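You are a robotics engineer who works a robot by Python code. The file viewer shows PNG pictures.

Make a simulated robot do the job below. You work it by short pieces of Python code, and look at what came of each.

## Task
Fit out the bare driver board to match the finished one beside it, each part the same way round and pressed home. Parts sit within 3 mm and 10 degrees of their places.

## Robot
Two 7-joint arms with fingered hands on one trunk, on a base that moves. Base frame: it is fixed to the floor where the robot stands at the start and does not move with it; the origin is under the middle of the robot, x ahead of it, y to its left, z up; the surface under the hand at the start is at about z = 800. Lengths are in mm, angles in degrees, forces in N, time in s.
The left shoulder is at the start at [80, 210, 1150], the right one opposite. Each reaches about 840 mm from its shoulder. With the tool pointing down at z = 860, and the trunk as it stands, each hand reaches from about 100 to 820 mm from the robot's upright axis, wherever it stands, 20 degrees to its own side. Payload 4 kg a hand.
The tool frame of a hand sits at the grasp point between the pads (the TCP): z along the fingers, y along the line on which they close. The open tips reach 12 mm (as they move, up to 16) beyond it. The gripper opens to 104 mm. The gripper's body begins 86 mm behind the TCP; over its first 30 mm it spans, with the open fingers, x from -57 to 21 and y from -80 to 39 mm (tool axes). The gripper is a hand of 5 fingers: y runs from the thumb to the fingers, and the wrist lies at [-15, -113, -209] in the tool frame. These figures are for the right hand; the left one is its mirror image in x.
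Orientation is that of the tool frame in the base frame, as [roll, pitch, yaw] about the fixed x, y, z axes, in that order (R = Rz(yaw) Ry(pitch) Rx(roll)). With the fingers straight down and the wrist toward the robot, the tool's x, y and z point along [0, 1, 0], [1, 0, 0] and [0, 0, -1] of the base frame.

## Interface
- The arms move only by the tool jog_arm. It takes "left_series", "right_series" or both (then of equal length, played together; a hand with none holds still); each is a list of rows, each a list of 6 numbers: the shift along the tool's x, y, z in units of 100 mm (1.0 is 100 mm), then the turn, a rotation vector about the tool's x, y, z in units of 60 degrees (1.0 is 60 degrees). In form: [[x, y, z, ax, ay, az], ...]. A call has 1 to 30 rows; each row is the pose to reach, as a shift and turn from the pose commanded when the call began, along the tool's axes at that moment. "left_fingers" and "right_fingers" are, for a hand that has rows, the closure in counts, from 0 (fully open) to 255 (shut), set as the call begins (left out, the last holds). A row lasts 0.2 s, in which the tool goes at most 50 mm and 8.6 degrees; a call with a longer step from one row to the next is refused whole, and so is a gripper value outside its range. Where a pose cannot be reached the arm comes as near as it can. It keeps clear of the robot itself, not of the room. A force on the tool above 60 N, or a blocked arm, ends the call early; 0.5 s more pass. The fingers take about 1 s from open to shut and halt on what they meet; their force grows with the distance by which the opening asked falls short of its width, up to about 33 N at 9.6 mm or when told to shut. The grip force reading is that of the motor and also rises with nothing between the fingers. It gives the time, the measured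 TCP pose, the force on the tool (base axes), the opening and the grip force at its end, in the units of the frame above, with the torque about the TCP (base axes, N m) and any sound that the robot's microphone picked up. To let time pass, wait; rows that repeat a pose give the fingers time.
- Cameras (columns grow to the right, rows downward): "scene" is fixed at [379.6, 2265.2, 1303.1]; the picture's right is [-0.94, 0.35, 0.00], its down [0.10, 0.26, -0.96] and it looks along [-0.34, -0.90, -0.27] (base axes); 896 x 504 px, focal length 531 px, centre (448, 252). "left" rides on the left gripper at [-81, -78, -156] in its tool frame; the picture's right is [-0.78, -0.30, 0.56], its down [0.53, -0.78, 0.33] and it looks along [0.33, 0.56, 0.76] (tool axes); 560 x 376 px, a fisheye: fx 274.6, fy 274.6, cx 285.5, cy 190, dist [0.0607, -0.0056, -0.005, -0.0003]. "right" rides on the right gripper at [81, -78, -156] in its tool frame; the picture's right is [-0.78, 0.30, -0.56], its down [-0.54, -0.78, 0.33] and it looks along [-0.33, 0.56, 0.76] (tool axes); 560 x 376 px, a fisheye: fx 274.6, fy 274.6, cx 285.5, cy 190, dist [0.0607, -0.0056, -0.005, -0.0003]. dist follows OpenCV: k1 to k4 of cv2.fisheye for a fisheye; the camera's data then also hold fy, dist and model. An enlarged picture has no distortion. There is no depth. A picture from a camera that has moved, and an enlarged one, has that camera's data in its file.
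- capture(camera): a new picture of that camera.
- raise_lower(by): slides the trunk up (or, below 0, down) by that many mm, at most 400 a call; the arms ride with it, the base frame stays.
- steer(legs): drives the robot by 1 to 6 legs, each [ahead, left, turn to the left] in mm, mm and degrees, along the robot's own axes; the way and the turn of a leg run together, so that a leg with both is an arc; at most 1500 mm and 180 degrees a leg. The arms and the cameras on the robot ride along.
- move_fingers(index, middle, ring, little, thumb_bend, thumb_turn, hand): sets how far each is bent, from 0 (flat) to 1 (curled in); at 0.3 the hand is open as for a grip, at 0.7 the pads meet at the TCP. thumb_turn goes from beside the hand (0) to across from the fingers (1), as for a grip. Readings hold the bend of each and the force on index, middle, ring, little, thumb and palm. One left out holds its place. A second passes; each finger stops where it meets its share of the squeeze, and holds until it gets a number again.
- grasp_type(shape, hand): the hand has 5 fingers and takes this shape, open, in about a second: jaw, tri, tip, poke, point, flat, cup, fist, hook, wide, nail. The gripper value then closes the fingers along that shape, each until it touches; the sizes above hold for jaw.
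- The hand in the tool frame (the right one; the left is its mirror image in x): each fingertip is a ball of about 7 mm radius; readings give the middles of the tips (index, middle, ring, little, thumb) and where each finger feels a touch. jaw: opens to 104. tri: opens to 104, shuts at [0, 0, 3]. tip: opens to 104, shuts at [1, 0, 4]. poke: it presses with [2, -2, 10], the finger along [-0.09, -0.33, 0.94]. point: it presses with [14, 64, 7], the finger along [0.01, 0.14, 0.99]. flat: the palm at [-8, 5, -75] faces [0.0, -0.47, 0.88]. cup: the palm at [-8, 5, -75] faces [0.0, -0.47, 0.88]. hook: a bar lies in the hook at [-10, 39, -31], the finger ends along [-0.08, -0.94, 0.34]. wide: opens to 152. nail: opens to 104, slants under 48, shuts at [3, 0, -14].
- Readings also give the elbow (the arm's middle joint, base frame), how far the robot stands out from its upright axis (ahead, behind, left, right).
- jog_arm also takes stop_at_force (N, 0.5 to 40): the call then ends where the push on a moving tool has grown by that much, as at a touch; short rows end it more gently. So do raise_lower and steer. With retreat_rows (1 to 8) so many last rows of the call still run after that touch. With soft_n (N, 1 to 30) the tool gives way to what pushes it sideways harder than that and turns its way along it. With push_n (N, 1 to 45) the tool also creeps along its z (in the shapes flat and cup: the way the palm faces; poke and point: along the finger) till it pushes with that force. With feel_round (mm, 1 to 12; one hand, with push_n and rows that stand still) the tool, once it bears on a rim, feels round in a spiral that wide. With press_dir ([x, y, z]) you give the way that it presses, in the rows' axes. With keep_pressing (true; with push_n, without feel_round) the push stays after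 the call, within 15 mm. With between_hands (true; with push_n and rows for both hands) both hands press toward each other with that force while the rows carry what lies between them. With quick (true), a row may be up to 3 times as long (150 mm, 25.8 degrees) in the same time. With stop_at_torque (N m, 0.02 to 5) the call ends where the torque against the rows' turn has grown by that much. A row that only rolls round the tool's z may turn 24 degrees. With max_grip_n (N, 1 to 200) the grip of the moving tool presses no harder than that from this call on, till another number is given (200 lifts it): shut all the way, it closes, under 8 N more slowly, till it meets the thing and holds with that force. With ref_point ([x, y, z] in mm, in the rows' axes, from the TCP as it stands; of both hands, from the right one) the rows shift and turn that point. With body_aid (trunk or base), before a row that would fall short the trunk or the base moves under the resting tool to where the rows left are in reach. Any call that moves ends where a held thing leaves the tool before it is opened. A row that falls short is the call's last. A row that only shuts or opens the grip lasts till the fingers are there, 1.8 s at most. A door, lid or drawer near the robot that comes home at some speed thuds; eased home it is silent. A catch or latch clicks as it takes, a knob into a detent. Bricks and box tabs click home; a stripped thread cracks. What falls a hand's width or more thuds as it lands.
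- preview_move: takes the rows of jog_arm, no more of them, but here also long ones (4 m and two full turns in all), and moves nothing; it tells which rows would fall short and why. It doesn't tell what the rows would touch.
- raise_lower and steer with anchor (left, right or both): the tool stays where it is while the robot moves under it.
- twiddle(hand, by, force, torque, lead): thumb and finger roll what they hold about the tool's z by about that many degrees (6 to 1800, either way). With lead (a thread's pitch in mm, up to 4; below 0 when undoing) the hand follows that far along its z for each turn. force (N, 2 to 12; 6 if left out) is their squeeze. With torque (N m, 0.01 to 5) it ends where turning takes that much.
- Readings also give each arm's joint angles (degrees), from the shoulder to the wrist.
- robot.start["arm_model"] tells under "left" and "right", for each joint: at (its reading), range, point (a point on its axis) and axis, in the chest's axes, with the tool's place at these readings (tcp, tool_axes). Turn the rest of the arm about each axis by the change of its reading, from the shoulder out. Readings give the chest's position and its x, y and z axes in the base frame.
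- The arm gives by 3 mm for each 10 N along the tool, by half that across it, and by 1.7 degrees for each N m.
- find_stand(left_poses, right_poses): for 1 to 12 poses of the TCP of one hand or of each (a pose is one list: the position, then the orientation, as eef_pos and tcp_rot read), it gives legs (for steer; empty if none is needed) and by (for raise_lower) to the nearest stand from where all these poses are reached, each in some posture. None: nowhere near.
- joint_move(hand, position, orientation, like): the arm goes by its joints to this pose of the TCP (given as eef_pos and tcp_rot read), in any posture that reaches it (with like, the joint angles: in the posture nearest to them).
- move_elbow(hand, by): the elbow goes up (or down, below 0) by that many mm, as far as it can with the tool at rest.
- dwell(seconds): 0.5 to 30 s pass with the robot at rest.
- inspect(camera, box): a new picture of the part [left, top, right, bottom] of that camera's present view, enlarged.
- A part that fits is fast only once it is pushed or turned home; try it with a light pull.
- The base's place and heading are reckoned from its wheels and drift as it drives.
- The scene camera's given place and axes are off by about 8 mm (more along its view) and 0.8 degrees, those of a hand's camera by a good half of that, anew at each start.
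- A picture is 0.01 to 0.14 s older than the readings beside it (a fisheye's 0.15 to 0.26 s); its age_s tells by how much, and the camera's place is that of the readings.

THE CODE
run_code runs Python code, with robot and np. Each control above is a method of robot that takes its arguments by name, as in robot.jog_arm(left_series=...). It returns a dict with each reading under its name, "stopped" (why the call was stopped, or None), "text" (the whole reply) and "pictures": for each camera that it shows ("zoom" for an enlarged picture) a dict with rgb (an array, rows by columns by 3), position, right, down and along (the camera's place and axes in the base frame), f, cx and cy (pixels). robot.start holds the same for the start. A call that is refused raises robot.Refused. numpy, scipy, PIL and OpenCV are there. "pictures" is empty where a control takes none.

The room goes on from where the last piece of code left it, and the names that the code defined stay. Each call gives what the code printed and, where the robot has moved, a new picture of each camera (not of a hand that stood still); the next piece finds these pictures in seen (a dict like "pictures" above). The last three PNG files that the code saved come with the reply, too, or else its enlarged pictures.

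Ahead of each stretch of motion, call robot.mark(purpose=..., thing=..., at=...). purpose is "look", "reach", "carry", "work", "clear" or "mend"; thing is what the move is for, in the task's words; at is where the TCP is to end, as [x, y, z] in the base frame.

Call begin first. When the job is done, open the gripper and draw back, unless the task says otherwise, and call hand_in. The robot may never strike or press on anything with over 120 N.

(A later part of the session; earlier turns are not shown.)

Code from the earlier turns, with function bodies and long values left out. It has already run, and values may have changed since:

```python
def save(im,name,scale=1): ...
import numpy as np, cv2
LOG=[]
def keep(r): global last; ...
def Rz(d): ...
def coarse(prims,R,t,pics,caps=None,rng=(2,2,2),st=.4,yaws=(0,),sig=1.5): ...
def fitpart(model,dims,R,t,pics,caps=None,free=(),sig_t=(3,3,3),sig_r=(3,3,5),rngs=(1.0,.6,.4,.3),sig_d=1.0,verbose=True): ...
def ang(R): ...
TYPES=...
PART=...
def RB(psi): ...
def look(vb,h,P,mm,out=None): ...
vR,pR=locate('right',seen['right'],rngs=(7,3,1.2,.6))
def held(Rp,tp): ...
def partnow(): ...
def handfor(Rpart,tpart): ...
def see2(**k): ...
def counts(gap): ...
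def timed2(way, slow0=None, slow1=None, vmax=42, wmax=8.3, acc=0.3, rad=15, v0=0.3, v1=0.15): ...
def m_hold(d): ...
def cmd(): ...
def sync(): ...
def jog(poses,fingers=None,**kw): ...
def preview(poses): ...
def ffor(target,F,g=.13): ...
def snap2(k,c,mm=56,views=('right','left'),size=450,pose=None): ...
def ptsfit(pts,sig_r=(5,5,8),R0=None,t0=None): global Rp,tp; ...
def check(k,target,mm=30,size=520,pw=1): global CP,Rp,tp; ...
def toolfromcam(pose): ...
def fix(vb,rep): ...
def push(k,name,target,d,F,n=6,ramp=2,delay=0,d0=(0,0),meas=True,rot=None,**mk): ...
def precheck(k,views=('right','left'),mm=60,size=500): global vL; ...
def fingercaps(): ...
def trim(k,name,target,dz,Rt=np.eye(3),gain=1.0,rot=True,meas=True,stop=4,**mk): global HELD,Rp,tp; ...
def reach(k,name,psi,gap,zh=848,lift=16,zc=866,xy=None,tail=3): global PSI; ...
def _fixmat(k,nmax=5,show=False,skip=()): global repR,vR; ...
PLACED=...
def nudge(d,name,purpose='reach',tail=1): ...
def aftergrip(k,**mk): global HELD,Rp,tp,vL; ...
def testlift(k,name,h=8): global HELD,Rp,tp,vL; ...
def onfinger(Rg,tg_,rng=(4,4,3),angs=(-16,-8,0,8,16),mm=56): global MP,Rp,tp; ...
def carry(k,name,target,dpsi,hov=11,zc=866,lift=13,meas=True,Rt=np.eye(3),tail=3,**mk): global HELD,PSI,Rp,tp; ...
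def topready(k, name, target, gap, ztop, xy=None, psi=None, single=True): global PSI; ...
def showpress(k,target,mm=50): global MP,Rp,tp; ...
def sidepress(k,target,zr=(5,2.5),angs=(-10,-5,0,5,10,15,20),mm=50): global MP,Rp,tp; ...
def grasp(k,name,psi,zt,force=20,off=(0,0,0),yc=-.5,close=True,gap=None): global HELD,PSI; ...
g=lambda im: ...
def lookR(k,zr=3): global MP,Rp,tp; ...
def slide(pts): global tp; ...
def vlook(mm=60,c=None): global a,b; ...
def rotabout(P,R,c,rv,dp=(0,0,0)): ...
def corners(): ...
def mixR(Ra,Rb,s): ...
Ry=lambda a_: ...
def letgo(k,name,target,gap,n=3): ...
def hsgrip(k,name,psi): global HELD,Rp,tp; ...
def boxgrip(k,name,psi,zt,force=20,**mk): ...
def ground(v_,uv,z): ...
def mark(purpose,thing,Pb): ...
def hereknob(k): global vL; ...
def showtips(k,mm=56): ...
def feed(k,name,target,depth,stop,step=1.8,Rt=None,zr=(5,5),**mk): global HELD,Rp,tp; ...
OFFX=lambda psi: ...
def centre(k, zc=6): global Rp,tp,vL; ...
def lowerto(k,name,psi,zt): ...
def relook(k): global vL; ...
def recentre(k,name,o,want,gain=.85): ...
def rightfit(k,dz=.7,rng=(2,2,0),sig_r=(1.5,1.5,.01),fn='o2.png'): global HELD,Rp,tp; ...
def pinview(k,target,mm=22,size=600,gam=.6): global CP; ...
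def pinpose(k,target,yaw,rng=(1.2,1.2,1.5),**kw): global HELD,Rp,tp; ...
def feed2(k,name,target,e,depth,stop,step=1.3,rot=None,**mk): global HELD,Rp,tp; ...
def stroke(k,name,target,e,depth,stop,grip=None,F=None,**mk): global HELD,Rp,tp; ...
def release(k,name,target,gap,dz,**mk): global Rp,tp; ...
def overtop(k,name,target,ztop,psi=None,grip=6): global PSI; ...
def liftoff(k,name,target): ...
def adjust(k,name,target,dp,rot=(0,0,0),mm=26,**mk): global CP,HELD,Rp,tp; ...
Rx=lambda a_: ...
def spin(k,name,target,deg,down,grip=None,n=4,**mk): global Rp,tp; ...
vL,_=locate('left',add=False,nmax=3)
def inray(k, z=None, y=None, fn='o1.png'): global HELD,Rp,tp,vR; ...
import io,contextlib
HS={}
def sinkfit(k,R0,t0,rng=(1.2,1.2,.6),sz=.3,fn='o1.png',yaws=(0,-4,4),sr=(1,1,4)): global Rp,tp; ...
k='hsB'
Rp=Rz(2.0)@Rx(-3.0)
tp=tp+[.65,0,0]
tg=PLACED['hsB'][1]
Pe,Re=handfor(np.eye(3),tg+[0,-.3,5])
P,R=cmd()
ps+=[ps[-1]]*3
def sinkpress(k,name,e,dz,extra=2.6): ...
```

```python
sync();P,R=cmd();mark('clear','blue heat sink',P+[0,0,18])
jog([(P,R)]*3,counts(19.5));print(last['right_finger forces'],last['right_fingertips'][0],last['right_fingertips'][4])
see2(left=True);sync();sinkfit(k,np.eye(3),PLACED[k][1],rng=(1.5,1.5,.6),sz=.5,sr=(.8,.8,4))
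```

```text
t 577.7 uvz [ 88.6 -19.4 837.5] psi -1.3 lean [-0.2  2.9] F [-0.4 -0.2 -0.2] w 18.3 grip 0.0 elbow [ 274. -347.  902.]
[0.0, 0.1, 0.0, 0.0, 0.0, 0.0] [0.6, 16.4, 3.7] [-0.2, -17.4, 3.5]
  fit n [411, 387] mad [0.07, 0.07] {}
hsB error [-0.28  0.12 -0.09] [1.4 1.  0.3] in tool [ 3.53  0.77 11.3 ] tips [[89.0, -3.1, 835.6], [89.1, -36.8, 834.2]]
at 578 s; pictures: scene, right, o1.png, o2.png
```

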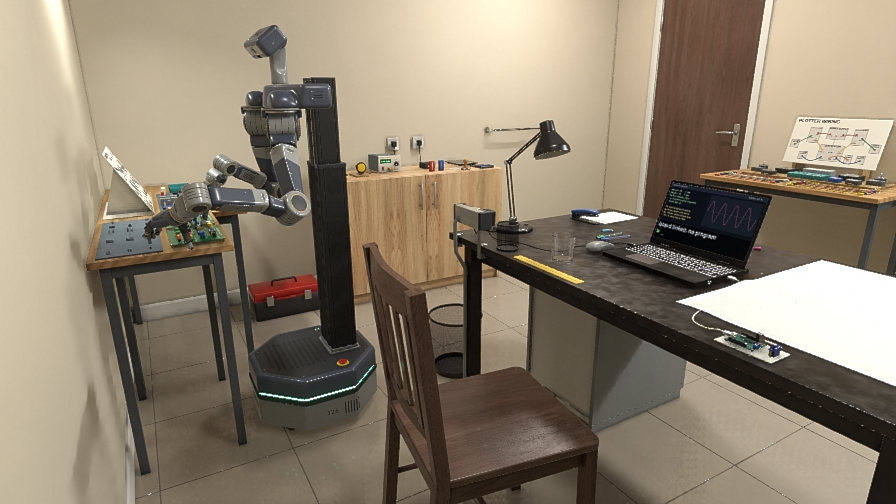

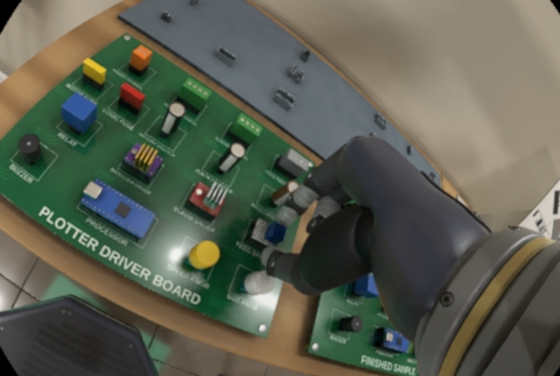

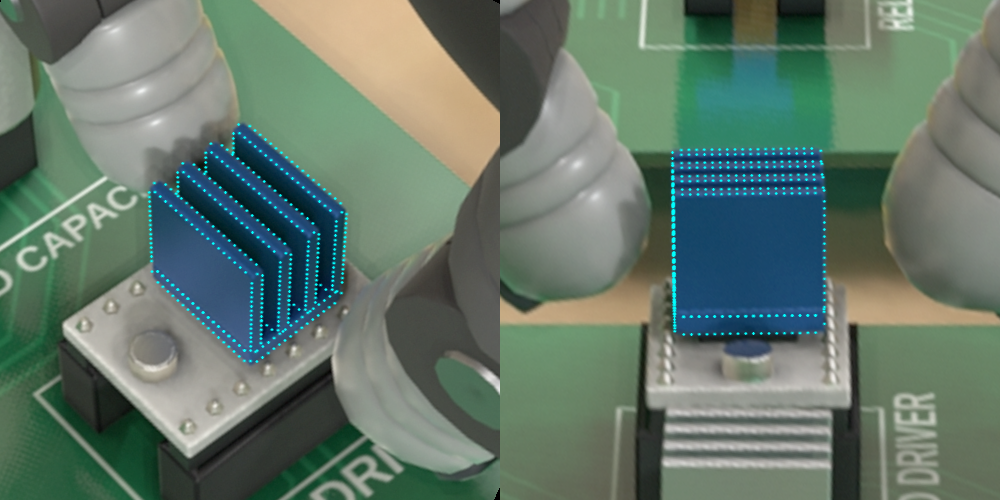

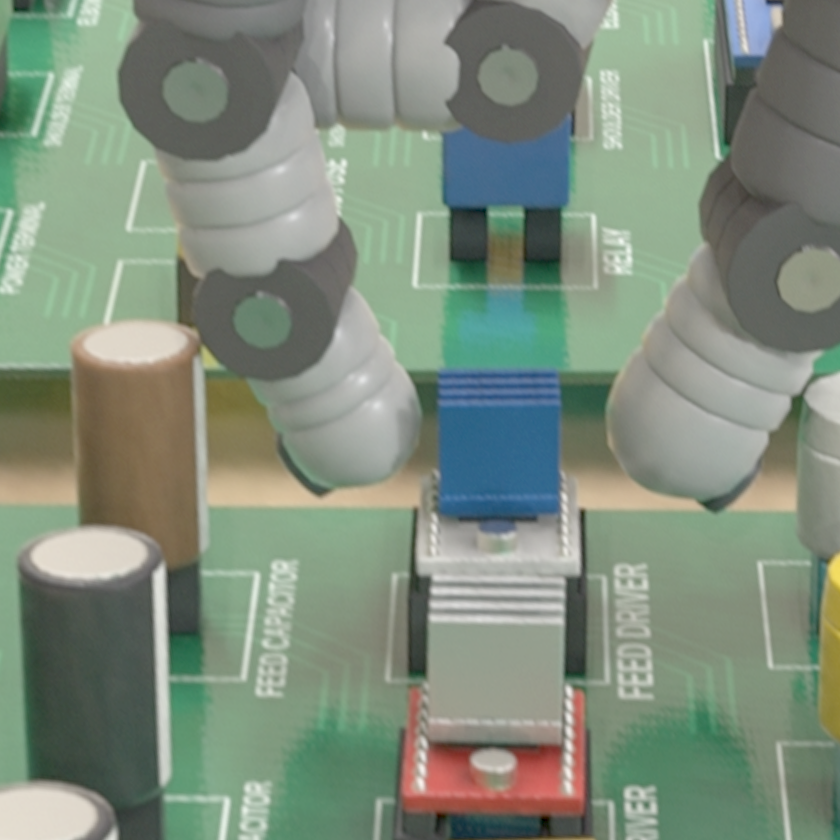

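```python
k='hsG';P,R=cmd();Rg=Rx(2)@RB(1.5);Ph=np.r_[HS[k][1][:2],854]-Rg@[.7,-.3,0];Ph[1]-=.5
ps=timed2([(P,R),(P+[0,.5,21],R,6),(Ph+[0,0,7],Rg,6),(Ph,Rg)],vmax=30,slow0=(6,4),slow1=(4,3));ps+=[ps[-1]]*3
if preview(ps):
    mark('reach','gold heat sink',Ph);jog(ps);PSI=1.5
    see2(left=True);sync();sinkfit('hsB',np.eye(3),PLACED['hsB'][1],sr=(.8,.8,4));sinkfit(k,*HS[k],sr=(.8,.8,4))
```

```text
t 580.4 uvz [-19.4 -22.  854.1] psi 1.3 lean [0.4 2.2] F [-0.6 -1.1 -0.3] w 18.3 grip 0.0 elbow [ 187. -307.  890.]
  fit n [177] mad [0.08] {}
hsB error [-2.2  -0.11 -0.69] [ 0.  -0.2  0.9] in tool [-102.79    0.19   27.77] tips [[-20.1, -5.7, 850.8], [-18.4, -39.5, 849.7]]
  fit n [318, 390] mad [0.04, 0.1] {}
hsG error [ 0.1  -2.95 -0.19] [ 5.3 -1.3 -0. ] in tool [-1.06 -0.07 26.67] tips [[-20.1, -5.7, 850.8], [-18.4, -39.5, 849.7]]
at 580 s; pictures: scene, right, o1.png, o2.png
```

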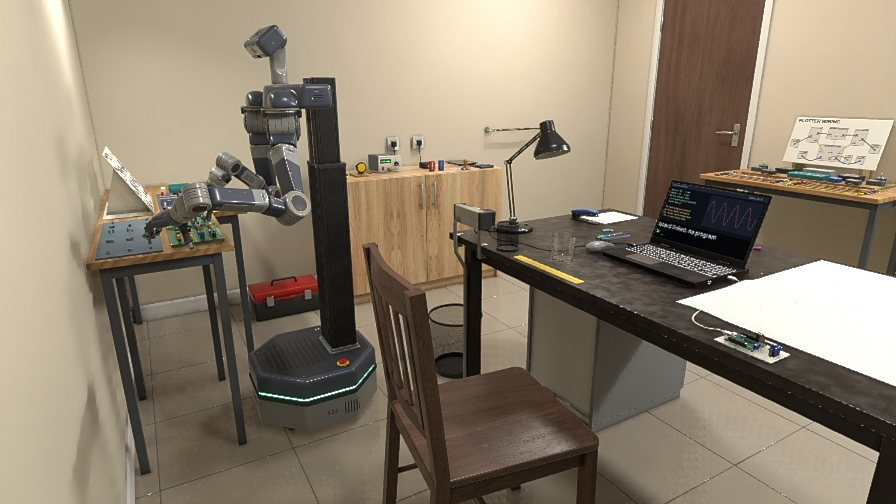

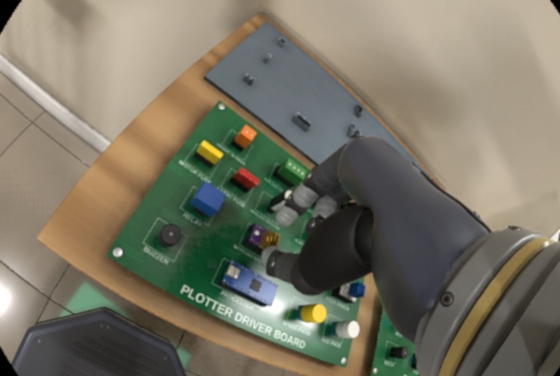

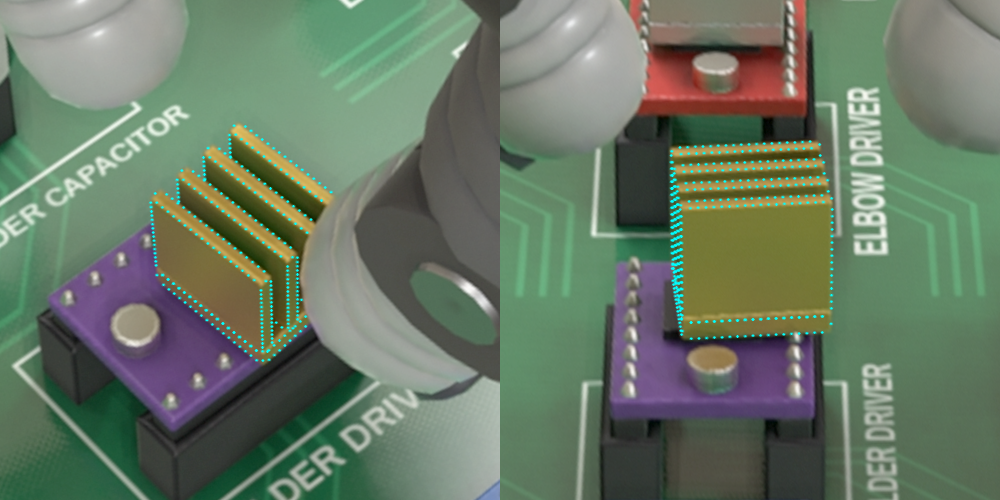

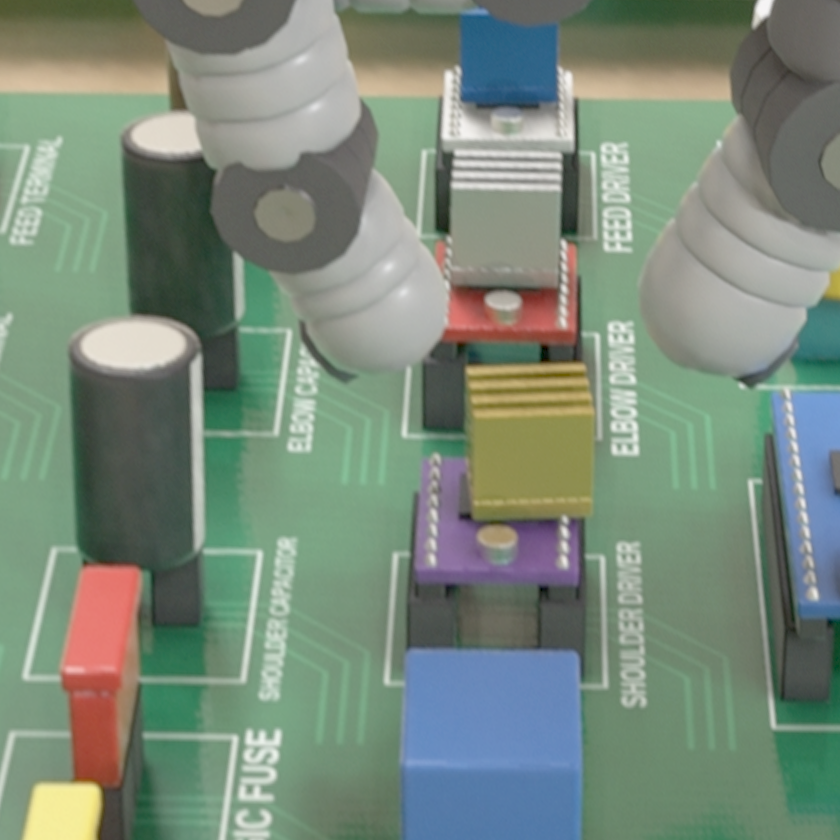

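```python
P,R=cmd();Pt=P+np.array([1.4,.9,-13.0]);mark('reach','gold heat sink',Pt)
ps=timed2([(P,R),(np.r_[Pt[:2],P[2]-4],R,2),(Pt,R)],vmax=6,acc=.45,v0=.5,v1=.25);jog(ps+[ps[-1]]*2);print(last['right_finger forces'])
see2(left=True);sync();sinkfit(k,*HS[k],sr=(.8,.8,4))
```

```text
t 581.7 uvz [-18.5 -19.9 841.8] psi 1.4 lean [0.3 2.1] F [ 0.3 -0.6  0.1] w 18.3 grip 0.1 elbow [ 197. -307.  889.]
[0.1, 0.0, 0.0, 0.1, 0.0, 0.1]
  fit n [379, 387] mad [0.06, 0.08] {}
hsG error [ 0.15 -2.9  -0.2 ] [ 5.5 -1.4 -0.2] in tool [ 0.73 -0.54 13.6 ] tips [[-18.2, -4.7, 837.7], [-16.6, -38.4, 836.7]]
at 582 s; pictures: scene, right, o1.png, o2.png
```

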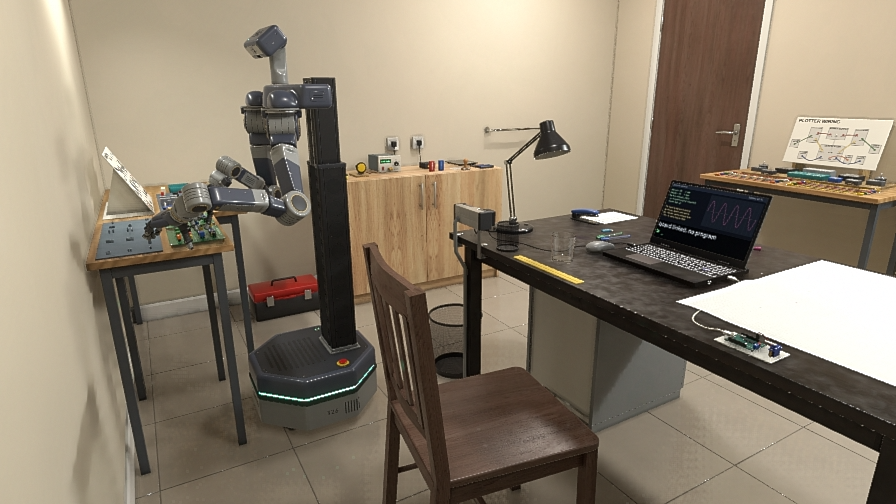

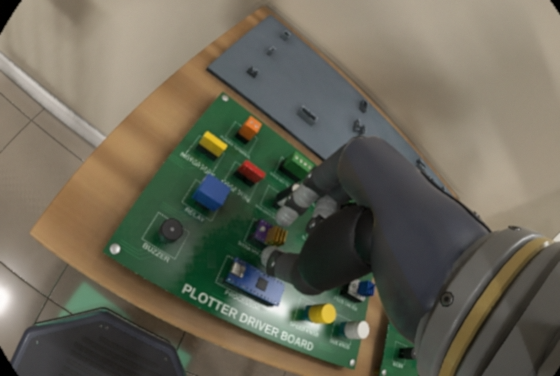

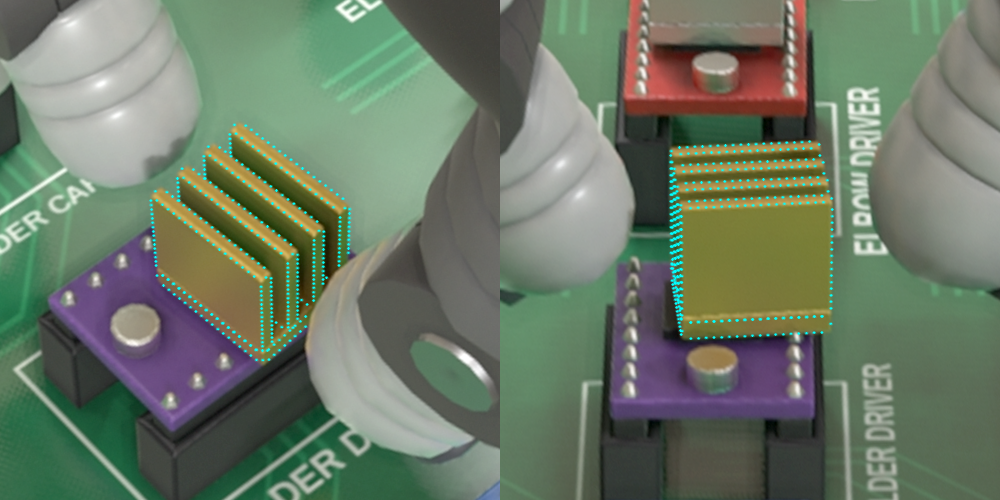

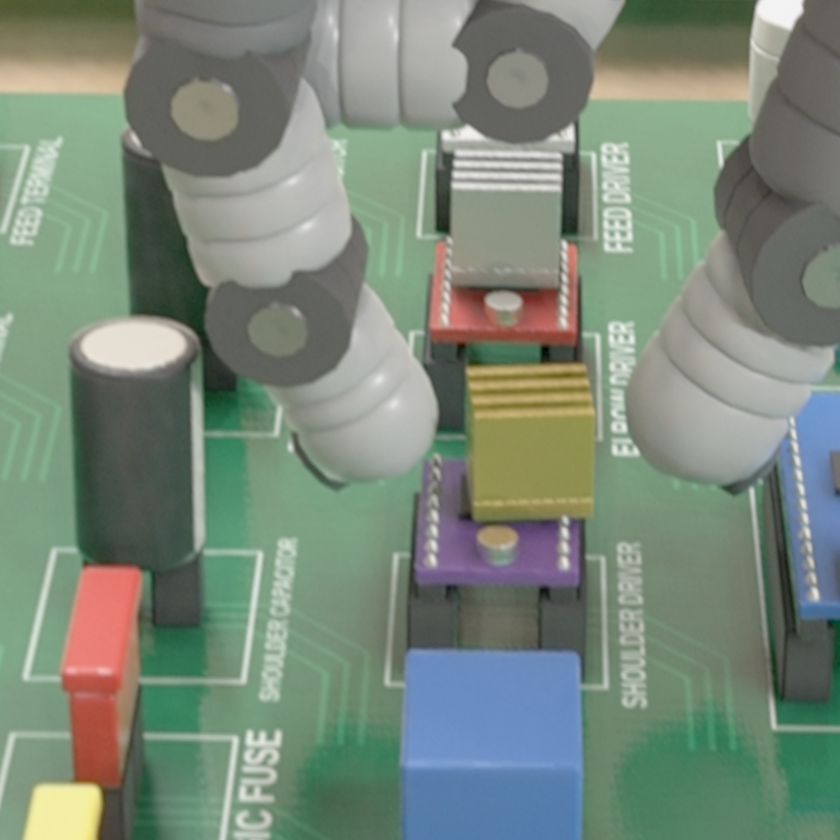

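```python
P,R=cmd();jog([(P,R)],255,max_grip_n=9);print(last['right_finger forces'],last.get('right_touch'))
see2(left=True);sync();sinkfit(k,Rp,tp,rng=(1.5,1.5,.9),sz=1,sr=(1.2,1.2,4))
if min(last['right_finger forces'][0],last['right_finger forces'][4])>2:
    P,R=cmd();tg=PLACED[k][1];c=tp+Rp@[0,0,6];e=(tg-c)*[1,1,0]+[0,-.3,3.0];a_=ang(Rp);Pt,Rt_=rotabout(P,R,c,(0,0,-a_[0]),e);mark('carry','gold heat sink',Pt)
    jog([(P+e*[.2,.2,.7],mixR(R,Rt_,.2)),(Pt,Rt_),(Pt,Rt_),(Pt,Rt_),(Pt,Rt_)])
    see2(left=True);sync();sinkfit(k,np.eye(3),tg+[0,0,3],rng=(1.8,1.8,1.8),sz=1.5,sr=(1.2,1.2,4))
```

```text
t 583.0 uvz [-17.1 -21.3 840.9] psi 1.4 lean [0.3 2.2] F [ 0.4 -0.4 -0.1] w 6.3 grip 9.2 elbow [ 197. -307.  889.]
[8.6, 0.0, 0.0, 0.0, 8.5, 0.1] [[0.7, 4.9, 4.8], None, None, None, [-0.5, -7.3, 3.2]]
  fit n [187, 266] mad [0.06, 0.12] {}
hsG error [-0.18 -4.23  0.91] [ 4.  -0.4  0.6] in tool [ 1.07 -1.8  12.49] tips [[-17.6, -11.6, 837.3], [-17.3, -33.8, 837.7]]
t 584.2 uvz [-17.4 -19.8 841.4] psi -2.4 lean [0.1 2. ] F [-0.1 -0.5 -0.5] w 6.3 grip 9.1 elbow [ 189. -306.  890.]
  fit n [182, 216] mad [0.06, 0.12] {}
hsG error [-0.73 -0.97  3.33] [ 0.2 -0.2  0.1] in tool [ 1.13 -1.81 12.57] tips [[-17.3, -8.4, 839.8], [-18.5, -30.6, 840.2]]
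at 584 s; pictures: scene, right, o1.png, o2.png
```

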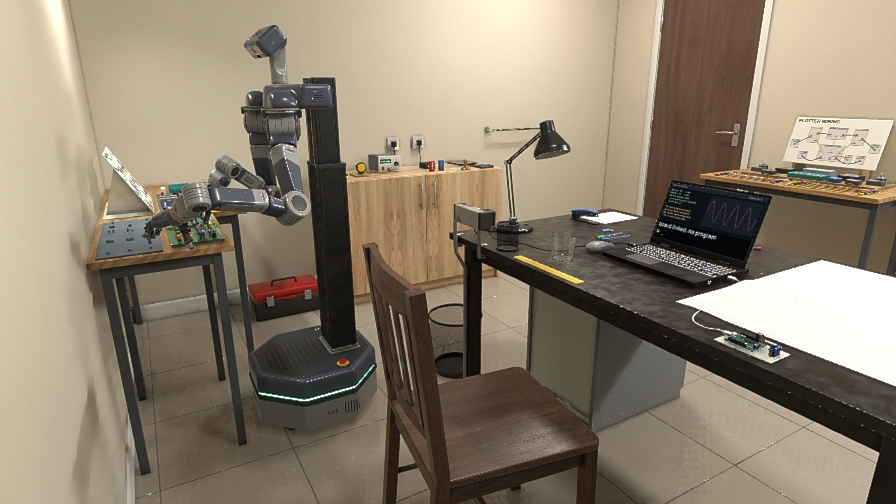

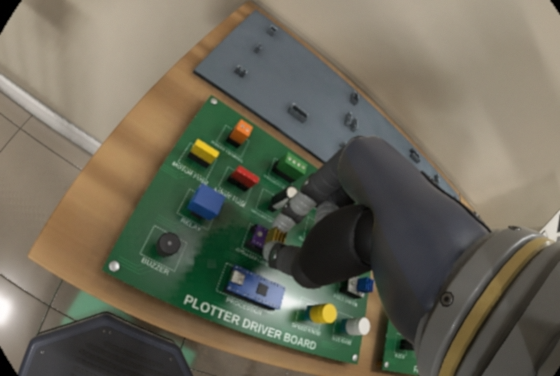

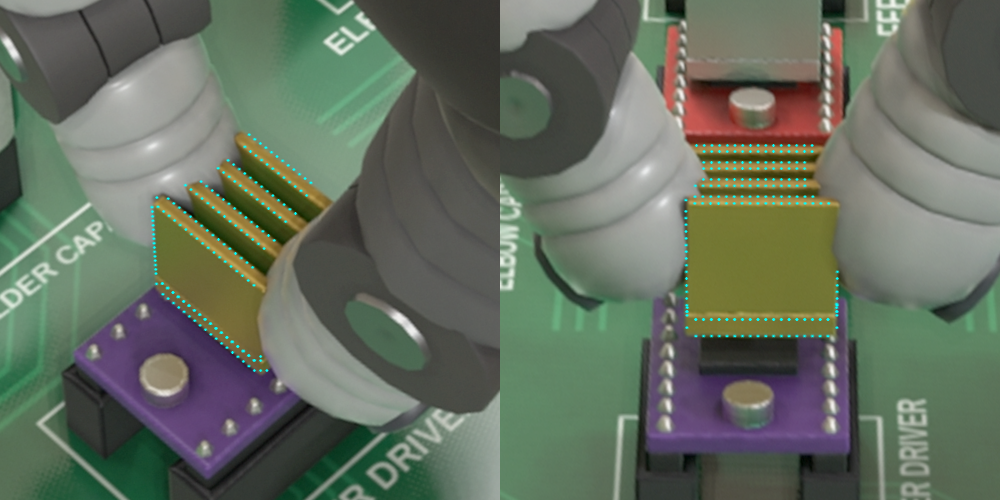

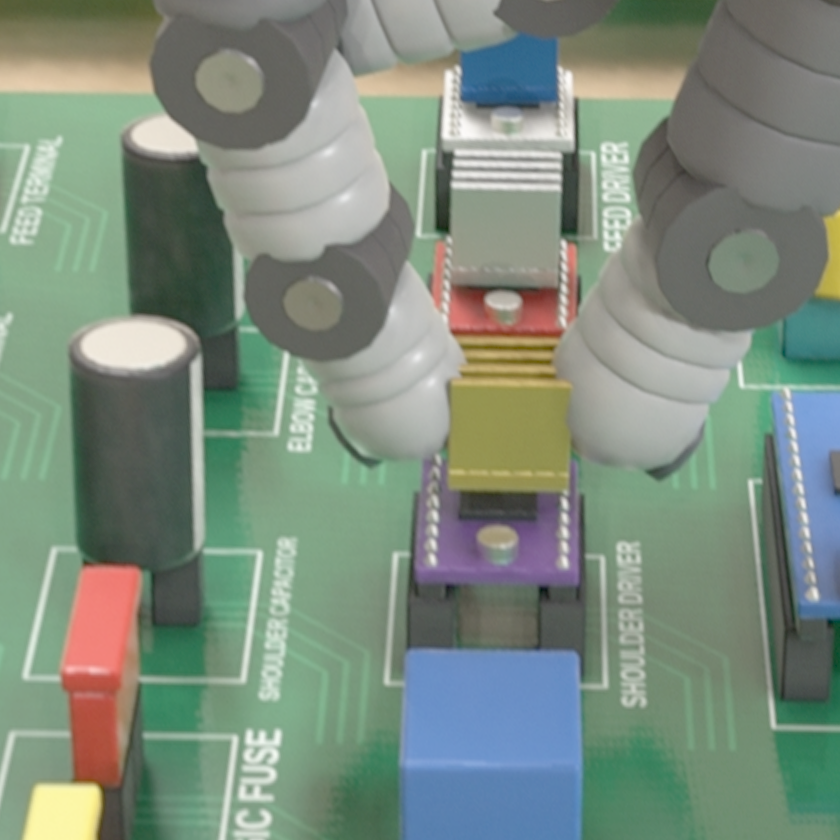

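```python
sinkpress('hsG','gold heat sink',(.55,.4),3.3,2.7)
```

```text
t 586.0 uvz [-16.3 -15.9 840. ] psi -2.4 lean [0.4 2.1] F [1.9 0.5 5.2] w 6.3 grip 9.6 elbow [ 192. -304.  889.]
   !! ['heard: snap']
[0.44, -1.27, 4.42]
  fit n [190, 261] mad [0.05, 0.08] {}
hsG error [ 0.26  0.1  -0.11] [ 1.5 -1.6 -0.2] in tool [ 0.57 -1.47 11.79] tips [[-16.9, -7.6, 835.6], [-18.1, -29.8, 836.0]]
at 586 s; pictures: scene, right, o1.png, o2.png
```

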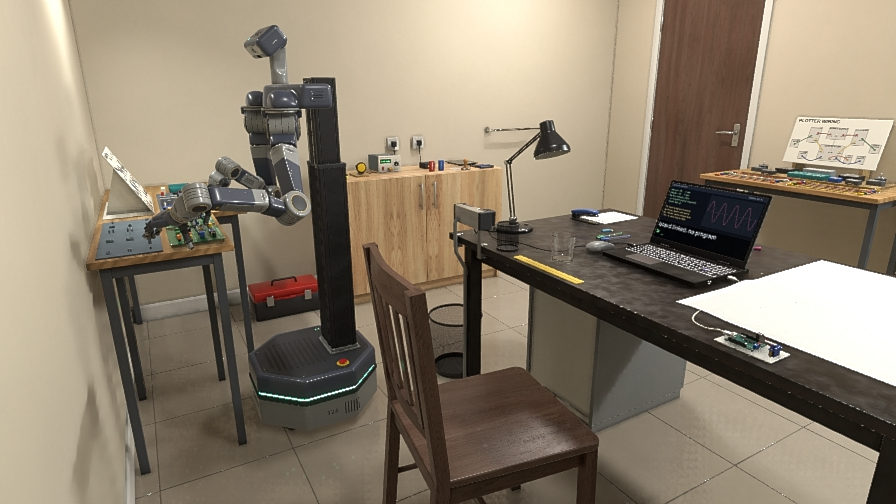

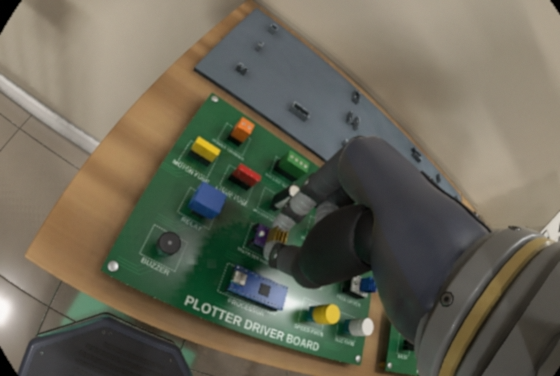

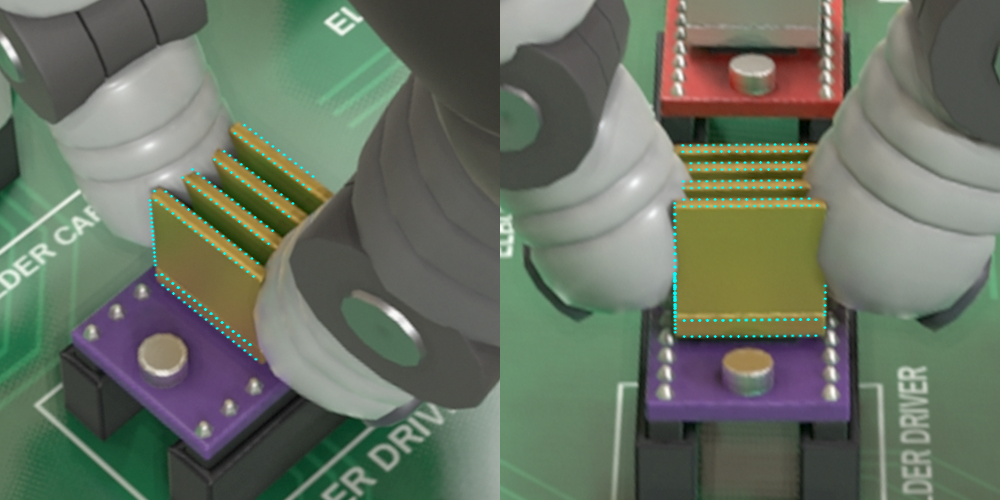

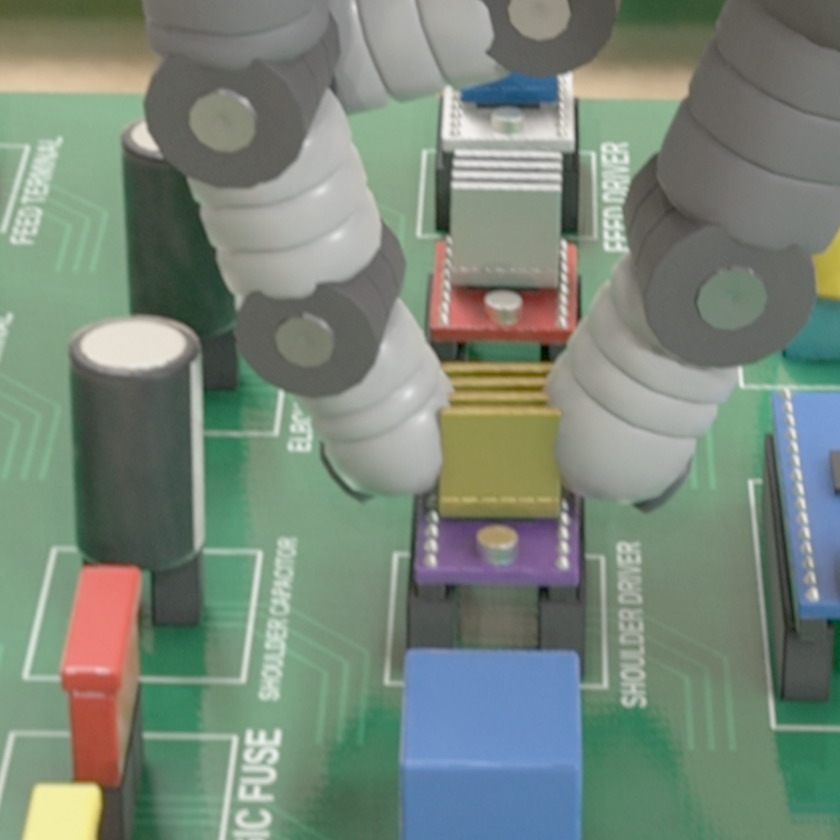

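```python
sync();P,R=cmd();mark('clear','gold heat sink',P+[0,0,18])
jog([(P+[0,-.1,2.0],R),(P+[0,-.9,2.9],R),(P+[0,-.9,2.9],R),(P+[0,-.9,2.9],R)],counts(19));print(last['right_finger forces'],last['right_fingertips'][0],last['right_fingertips'][4])
see2(left=True);sync();sinkfit(k,np.eye(3),PLACED[k][1],rng=(1.5,1.5,.6),sz=.5,sr=(.8,.8,4))
```

```text
t 587.3 uvz [-16.5 -18.6 840.5] psi -2.7 lean [0.2 2. ] F [ 0.8 -0.3  0.6] w 18.8 grip 0.1 elbow [ 192. -304.  889.]
[0.0, 0.1, 0.0, 0.0, 0.1, 0.0] [-0.3, 16.9, 3.9] [-0.3, -18.3, 3.3]
  fit n [404, 391] mad [0.06, 0.06] {}
hsG error [ 0.26  0.13 -0.12] [ 1.6 -1.1 -0.1] in tool [ 1.29 -0.58 13.15] tips [[-15.5, -1.2, 837.2], [-16.9, -36.3, 836.5]]
at 587 s; pictures: scene, right, o1.png, o2.png
```

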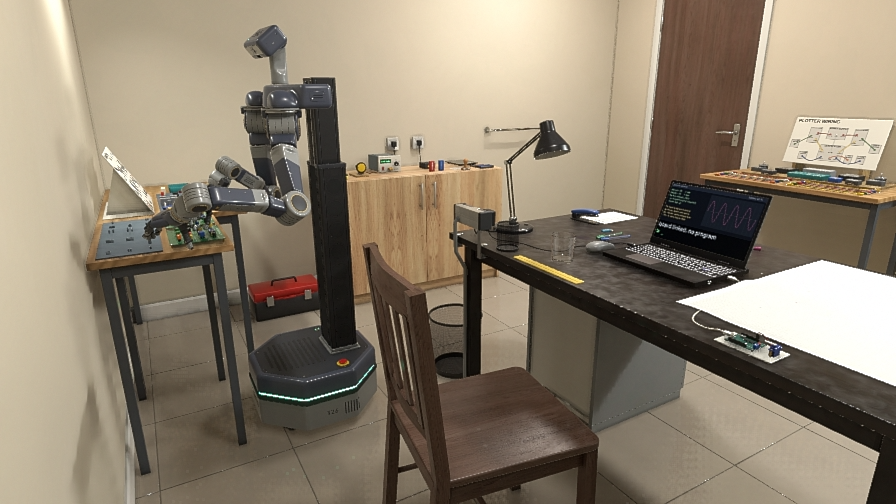

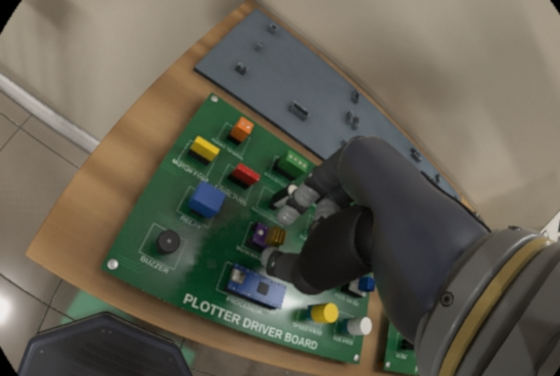

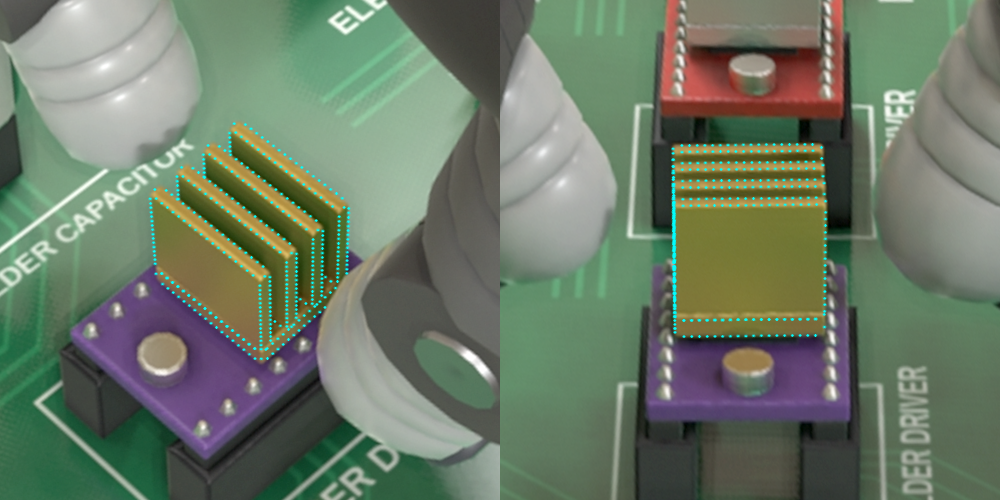

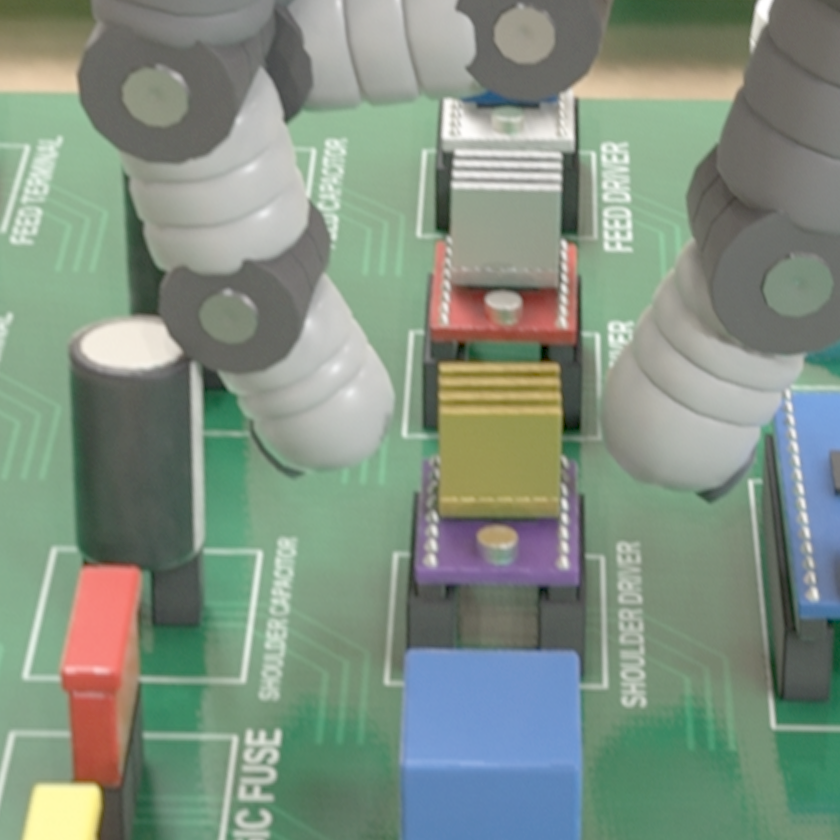

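```python
MEND=False
P,R=cmd();Pf=np.array([135.,-25,955]);mark('clear','gold heat sink',Pf)
ps=timed2([(P,R),(P+[0,-1,40],R,15),(Pf,RB(0))],slow0=(8,5),vmax=36)
i=next(j for j,p_ in enumerate(ps) if p_[0][2]>P[2]+30)+1
if preview(ps):
    jog(ps[:i]);jog(ps[i:]+[ps[-1]],0);PSI=0
see2(left=True)
rowsR=[];rowsL=[];rowsS=[]
for k_,(R0,t0) in PLACED.items():
    ty=PART[k_][0];mod,d=TYPES[ty];d=dict(d)
    if 'pw' in d: d['pw']=0
    mm=64 if ty=='proc' else 44
    ps_=[look(v_,h,t0+[0,0,d['h']/2-1],mm,mm*10) for v_,h in((vR,'right'),(vL,'left'))]
    with contextlib.redirect_stdout(io.StringIO()):
        R_,t_=coarse(mod(d),np.eye(3),t0,ps_,[],rng=(3,3,1.5),yaws=(0,-5,5) if ty not in('cap','buz','knob') else (0,));R_,t_,_=fitpart(mod,d,R_,t_,ps_,[],sig_t=(2,2,2),sig_r=(1.5,1.5,3 if ty not in('cap','buz','knob') else .01))
    print(f'{k_:6s}',(t_-t0).round(1),ang(R_).round(1))
    rowsR.append(cv2.resize(ps_[0]['rgb'],(240,240),interpolation=cv2.INTER_AREA));rowsL.append(cv2.resize(ps_[1]['rgb'],(240,240),interpolation=cv2.INTER_AREA))
    rowsS.append(cv2.resize(look(vL,'left',t0+[270,0,d['h']/2-1],mm,mm*10)['rgb'],(240,240),interpolation=cv2.INTER_AREA))
for j,fn in enumerate(('o1.png','o2.png','o3.png')):
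    s_=slice(j*7,min(20,j*7+7));save(g(np.vstack([np.hstack(r_[s_]) for r_ in (rowsR,rowsL,rowsS)])),fn)
print([(r_['time'],l) for r_ in LOG if r_.get('time',0)>470 for l in r_['text'].split('\n') if 'heard' in l])
```

```text
t 588.7 uvz [ -5.8 -19.9 885.2] psi -2.4 lean [0.3 2. ] F [ 0.1 -0.5 -0.3] w 18.9 grip 0.0 elbow [ 171. -304.  893.]
t 590.3 uvz [134.5 -27.5 955.6] psi 0.1 lean [0.1 0.2] F [-0.1 -1.4 -0.3] w 92.2 grip 0.1 elbow [ 156. -280.  895.]
termA  [ 0.   0.2 -0.1] [ 0.6 -0.4 -0.8]
termB  [-0.1  0.2 -0.1] [ 1.7 -0.1 -0.2]
termF  [0.2 0.2 0. ] [ 0.8  0.4 -1.5]
power  [-0.1  0.2 -0.1] [ 1.8  0.1 -0.6]
proc   [-0.2  0.1  0.1] [ 0.4 -0.4  0.5]
drvW   [-0.5  0.1 -0.3] [0.2 0.6 0.1]
drvR   [-0.1  0.  -0. ] [-0.5 -0.2 -0.2]
drvP   [ 0.3  0.1 -0.5] [ 0.1 -1.3  0.1]
hsG    [ 0.1  0.1 -0.1] [ 1.4 -0.9 -0.1]
hsS    [-1.  -0.   0.4] [-0.   4.1 -0.2]
hsB    [-0.4  0.1 -0. ] [1.3 1.2 0.3]
knobW  [-0.1  0.1  0.4] [-0.  -0.5 -0.2]
knobY  [-0.1  0.1  0.3] [-0.  -0.3 -0.3]
buz    [ 0.4 -0.2 -0.1] [-0.  -1.8 -0.3]
fuseR  [ 0.3  0.  -0.1] [-0.2 -0.4  0.7]
fuseY  [ 0.2  0.  -0. ] [-0.2 -0.2  0.7]
relay  [ 0.2 -0.1  0.1] [0.4 0.2 0.1]
capF   [-0.1 -0.4  0.1] [ 0.  -0.5  0.6]
capB   [ 0.  -0.2  0.1] [ 0.  -0.7  0.1]
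capA   [0.1 0.1 0.2] [ 0.   0.1 -0. ]
[(476.4, 'heard: snap'), (478.9, 'heard: pop'), (499.8, 'heard: snap'), (517.2, 'heard: pop'), (521.4, 'heard: snap'), (543.0, 'heard: snap'), (547.3, 'heard: pop'), (564.7, 'heard: snap'), (567.1, 'heard: pop'), (576.0, 'heard: snap'), (586.0, 'heard: snap')]
at 636 s; pictures: scene, right, o1.png, o2.png, o3.png
```

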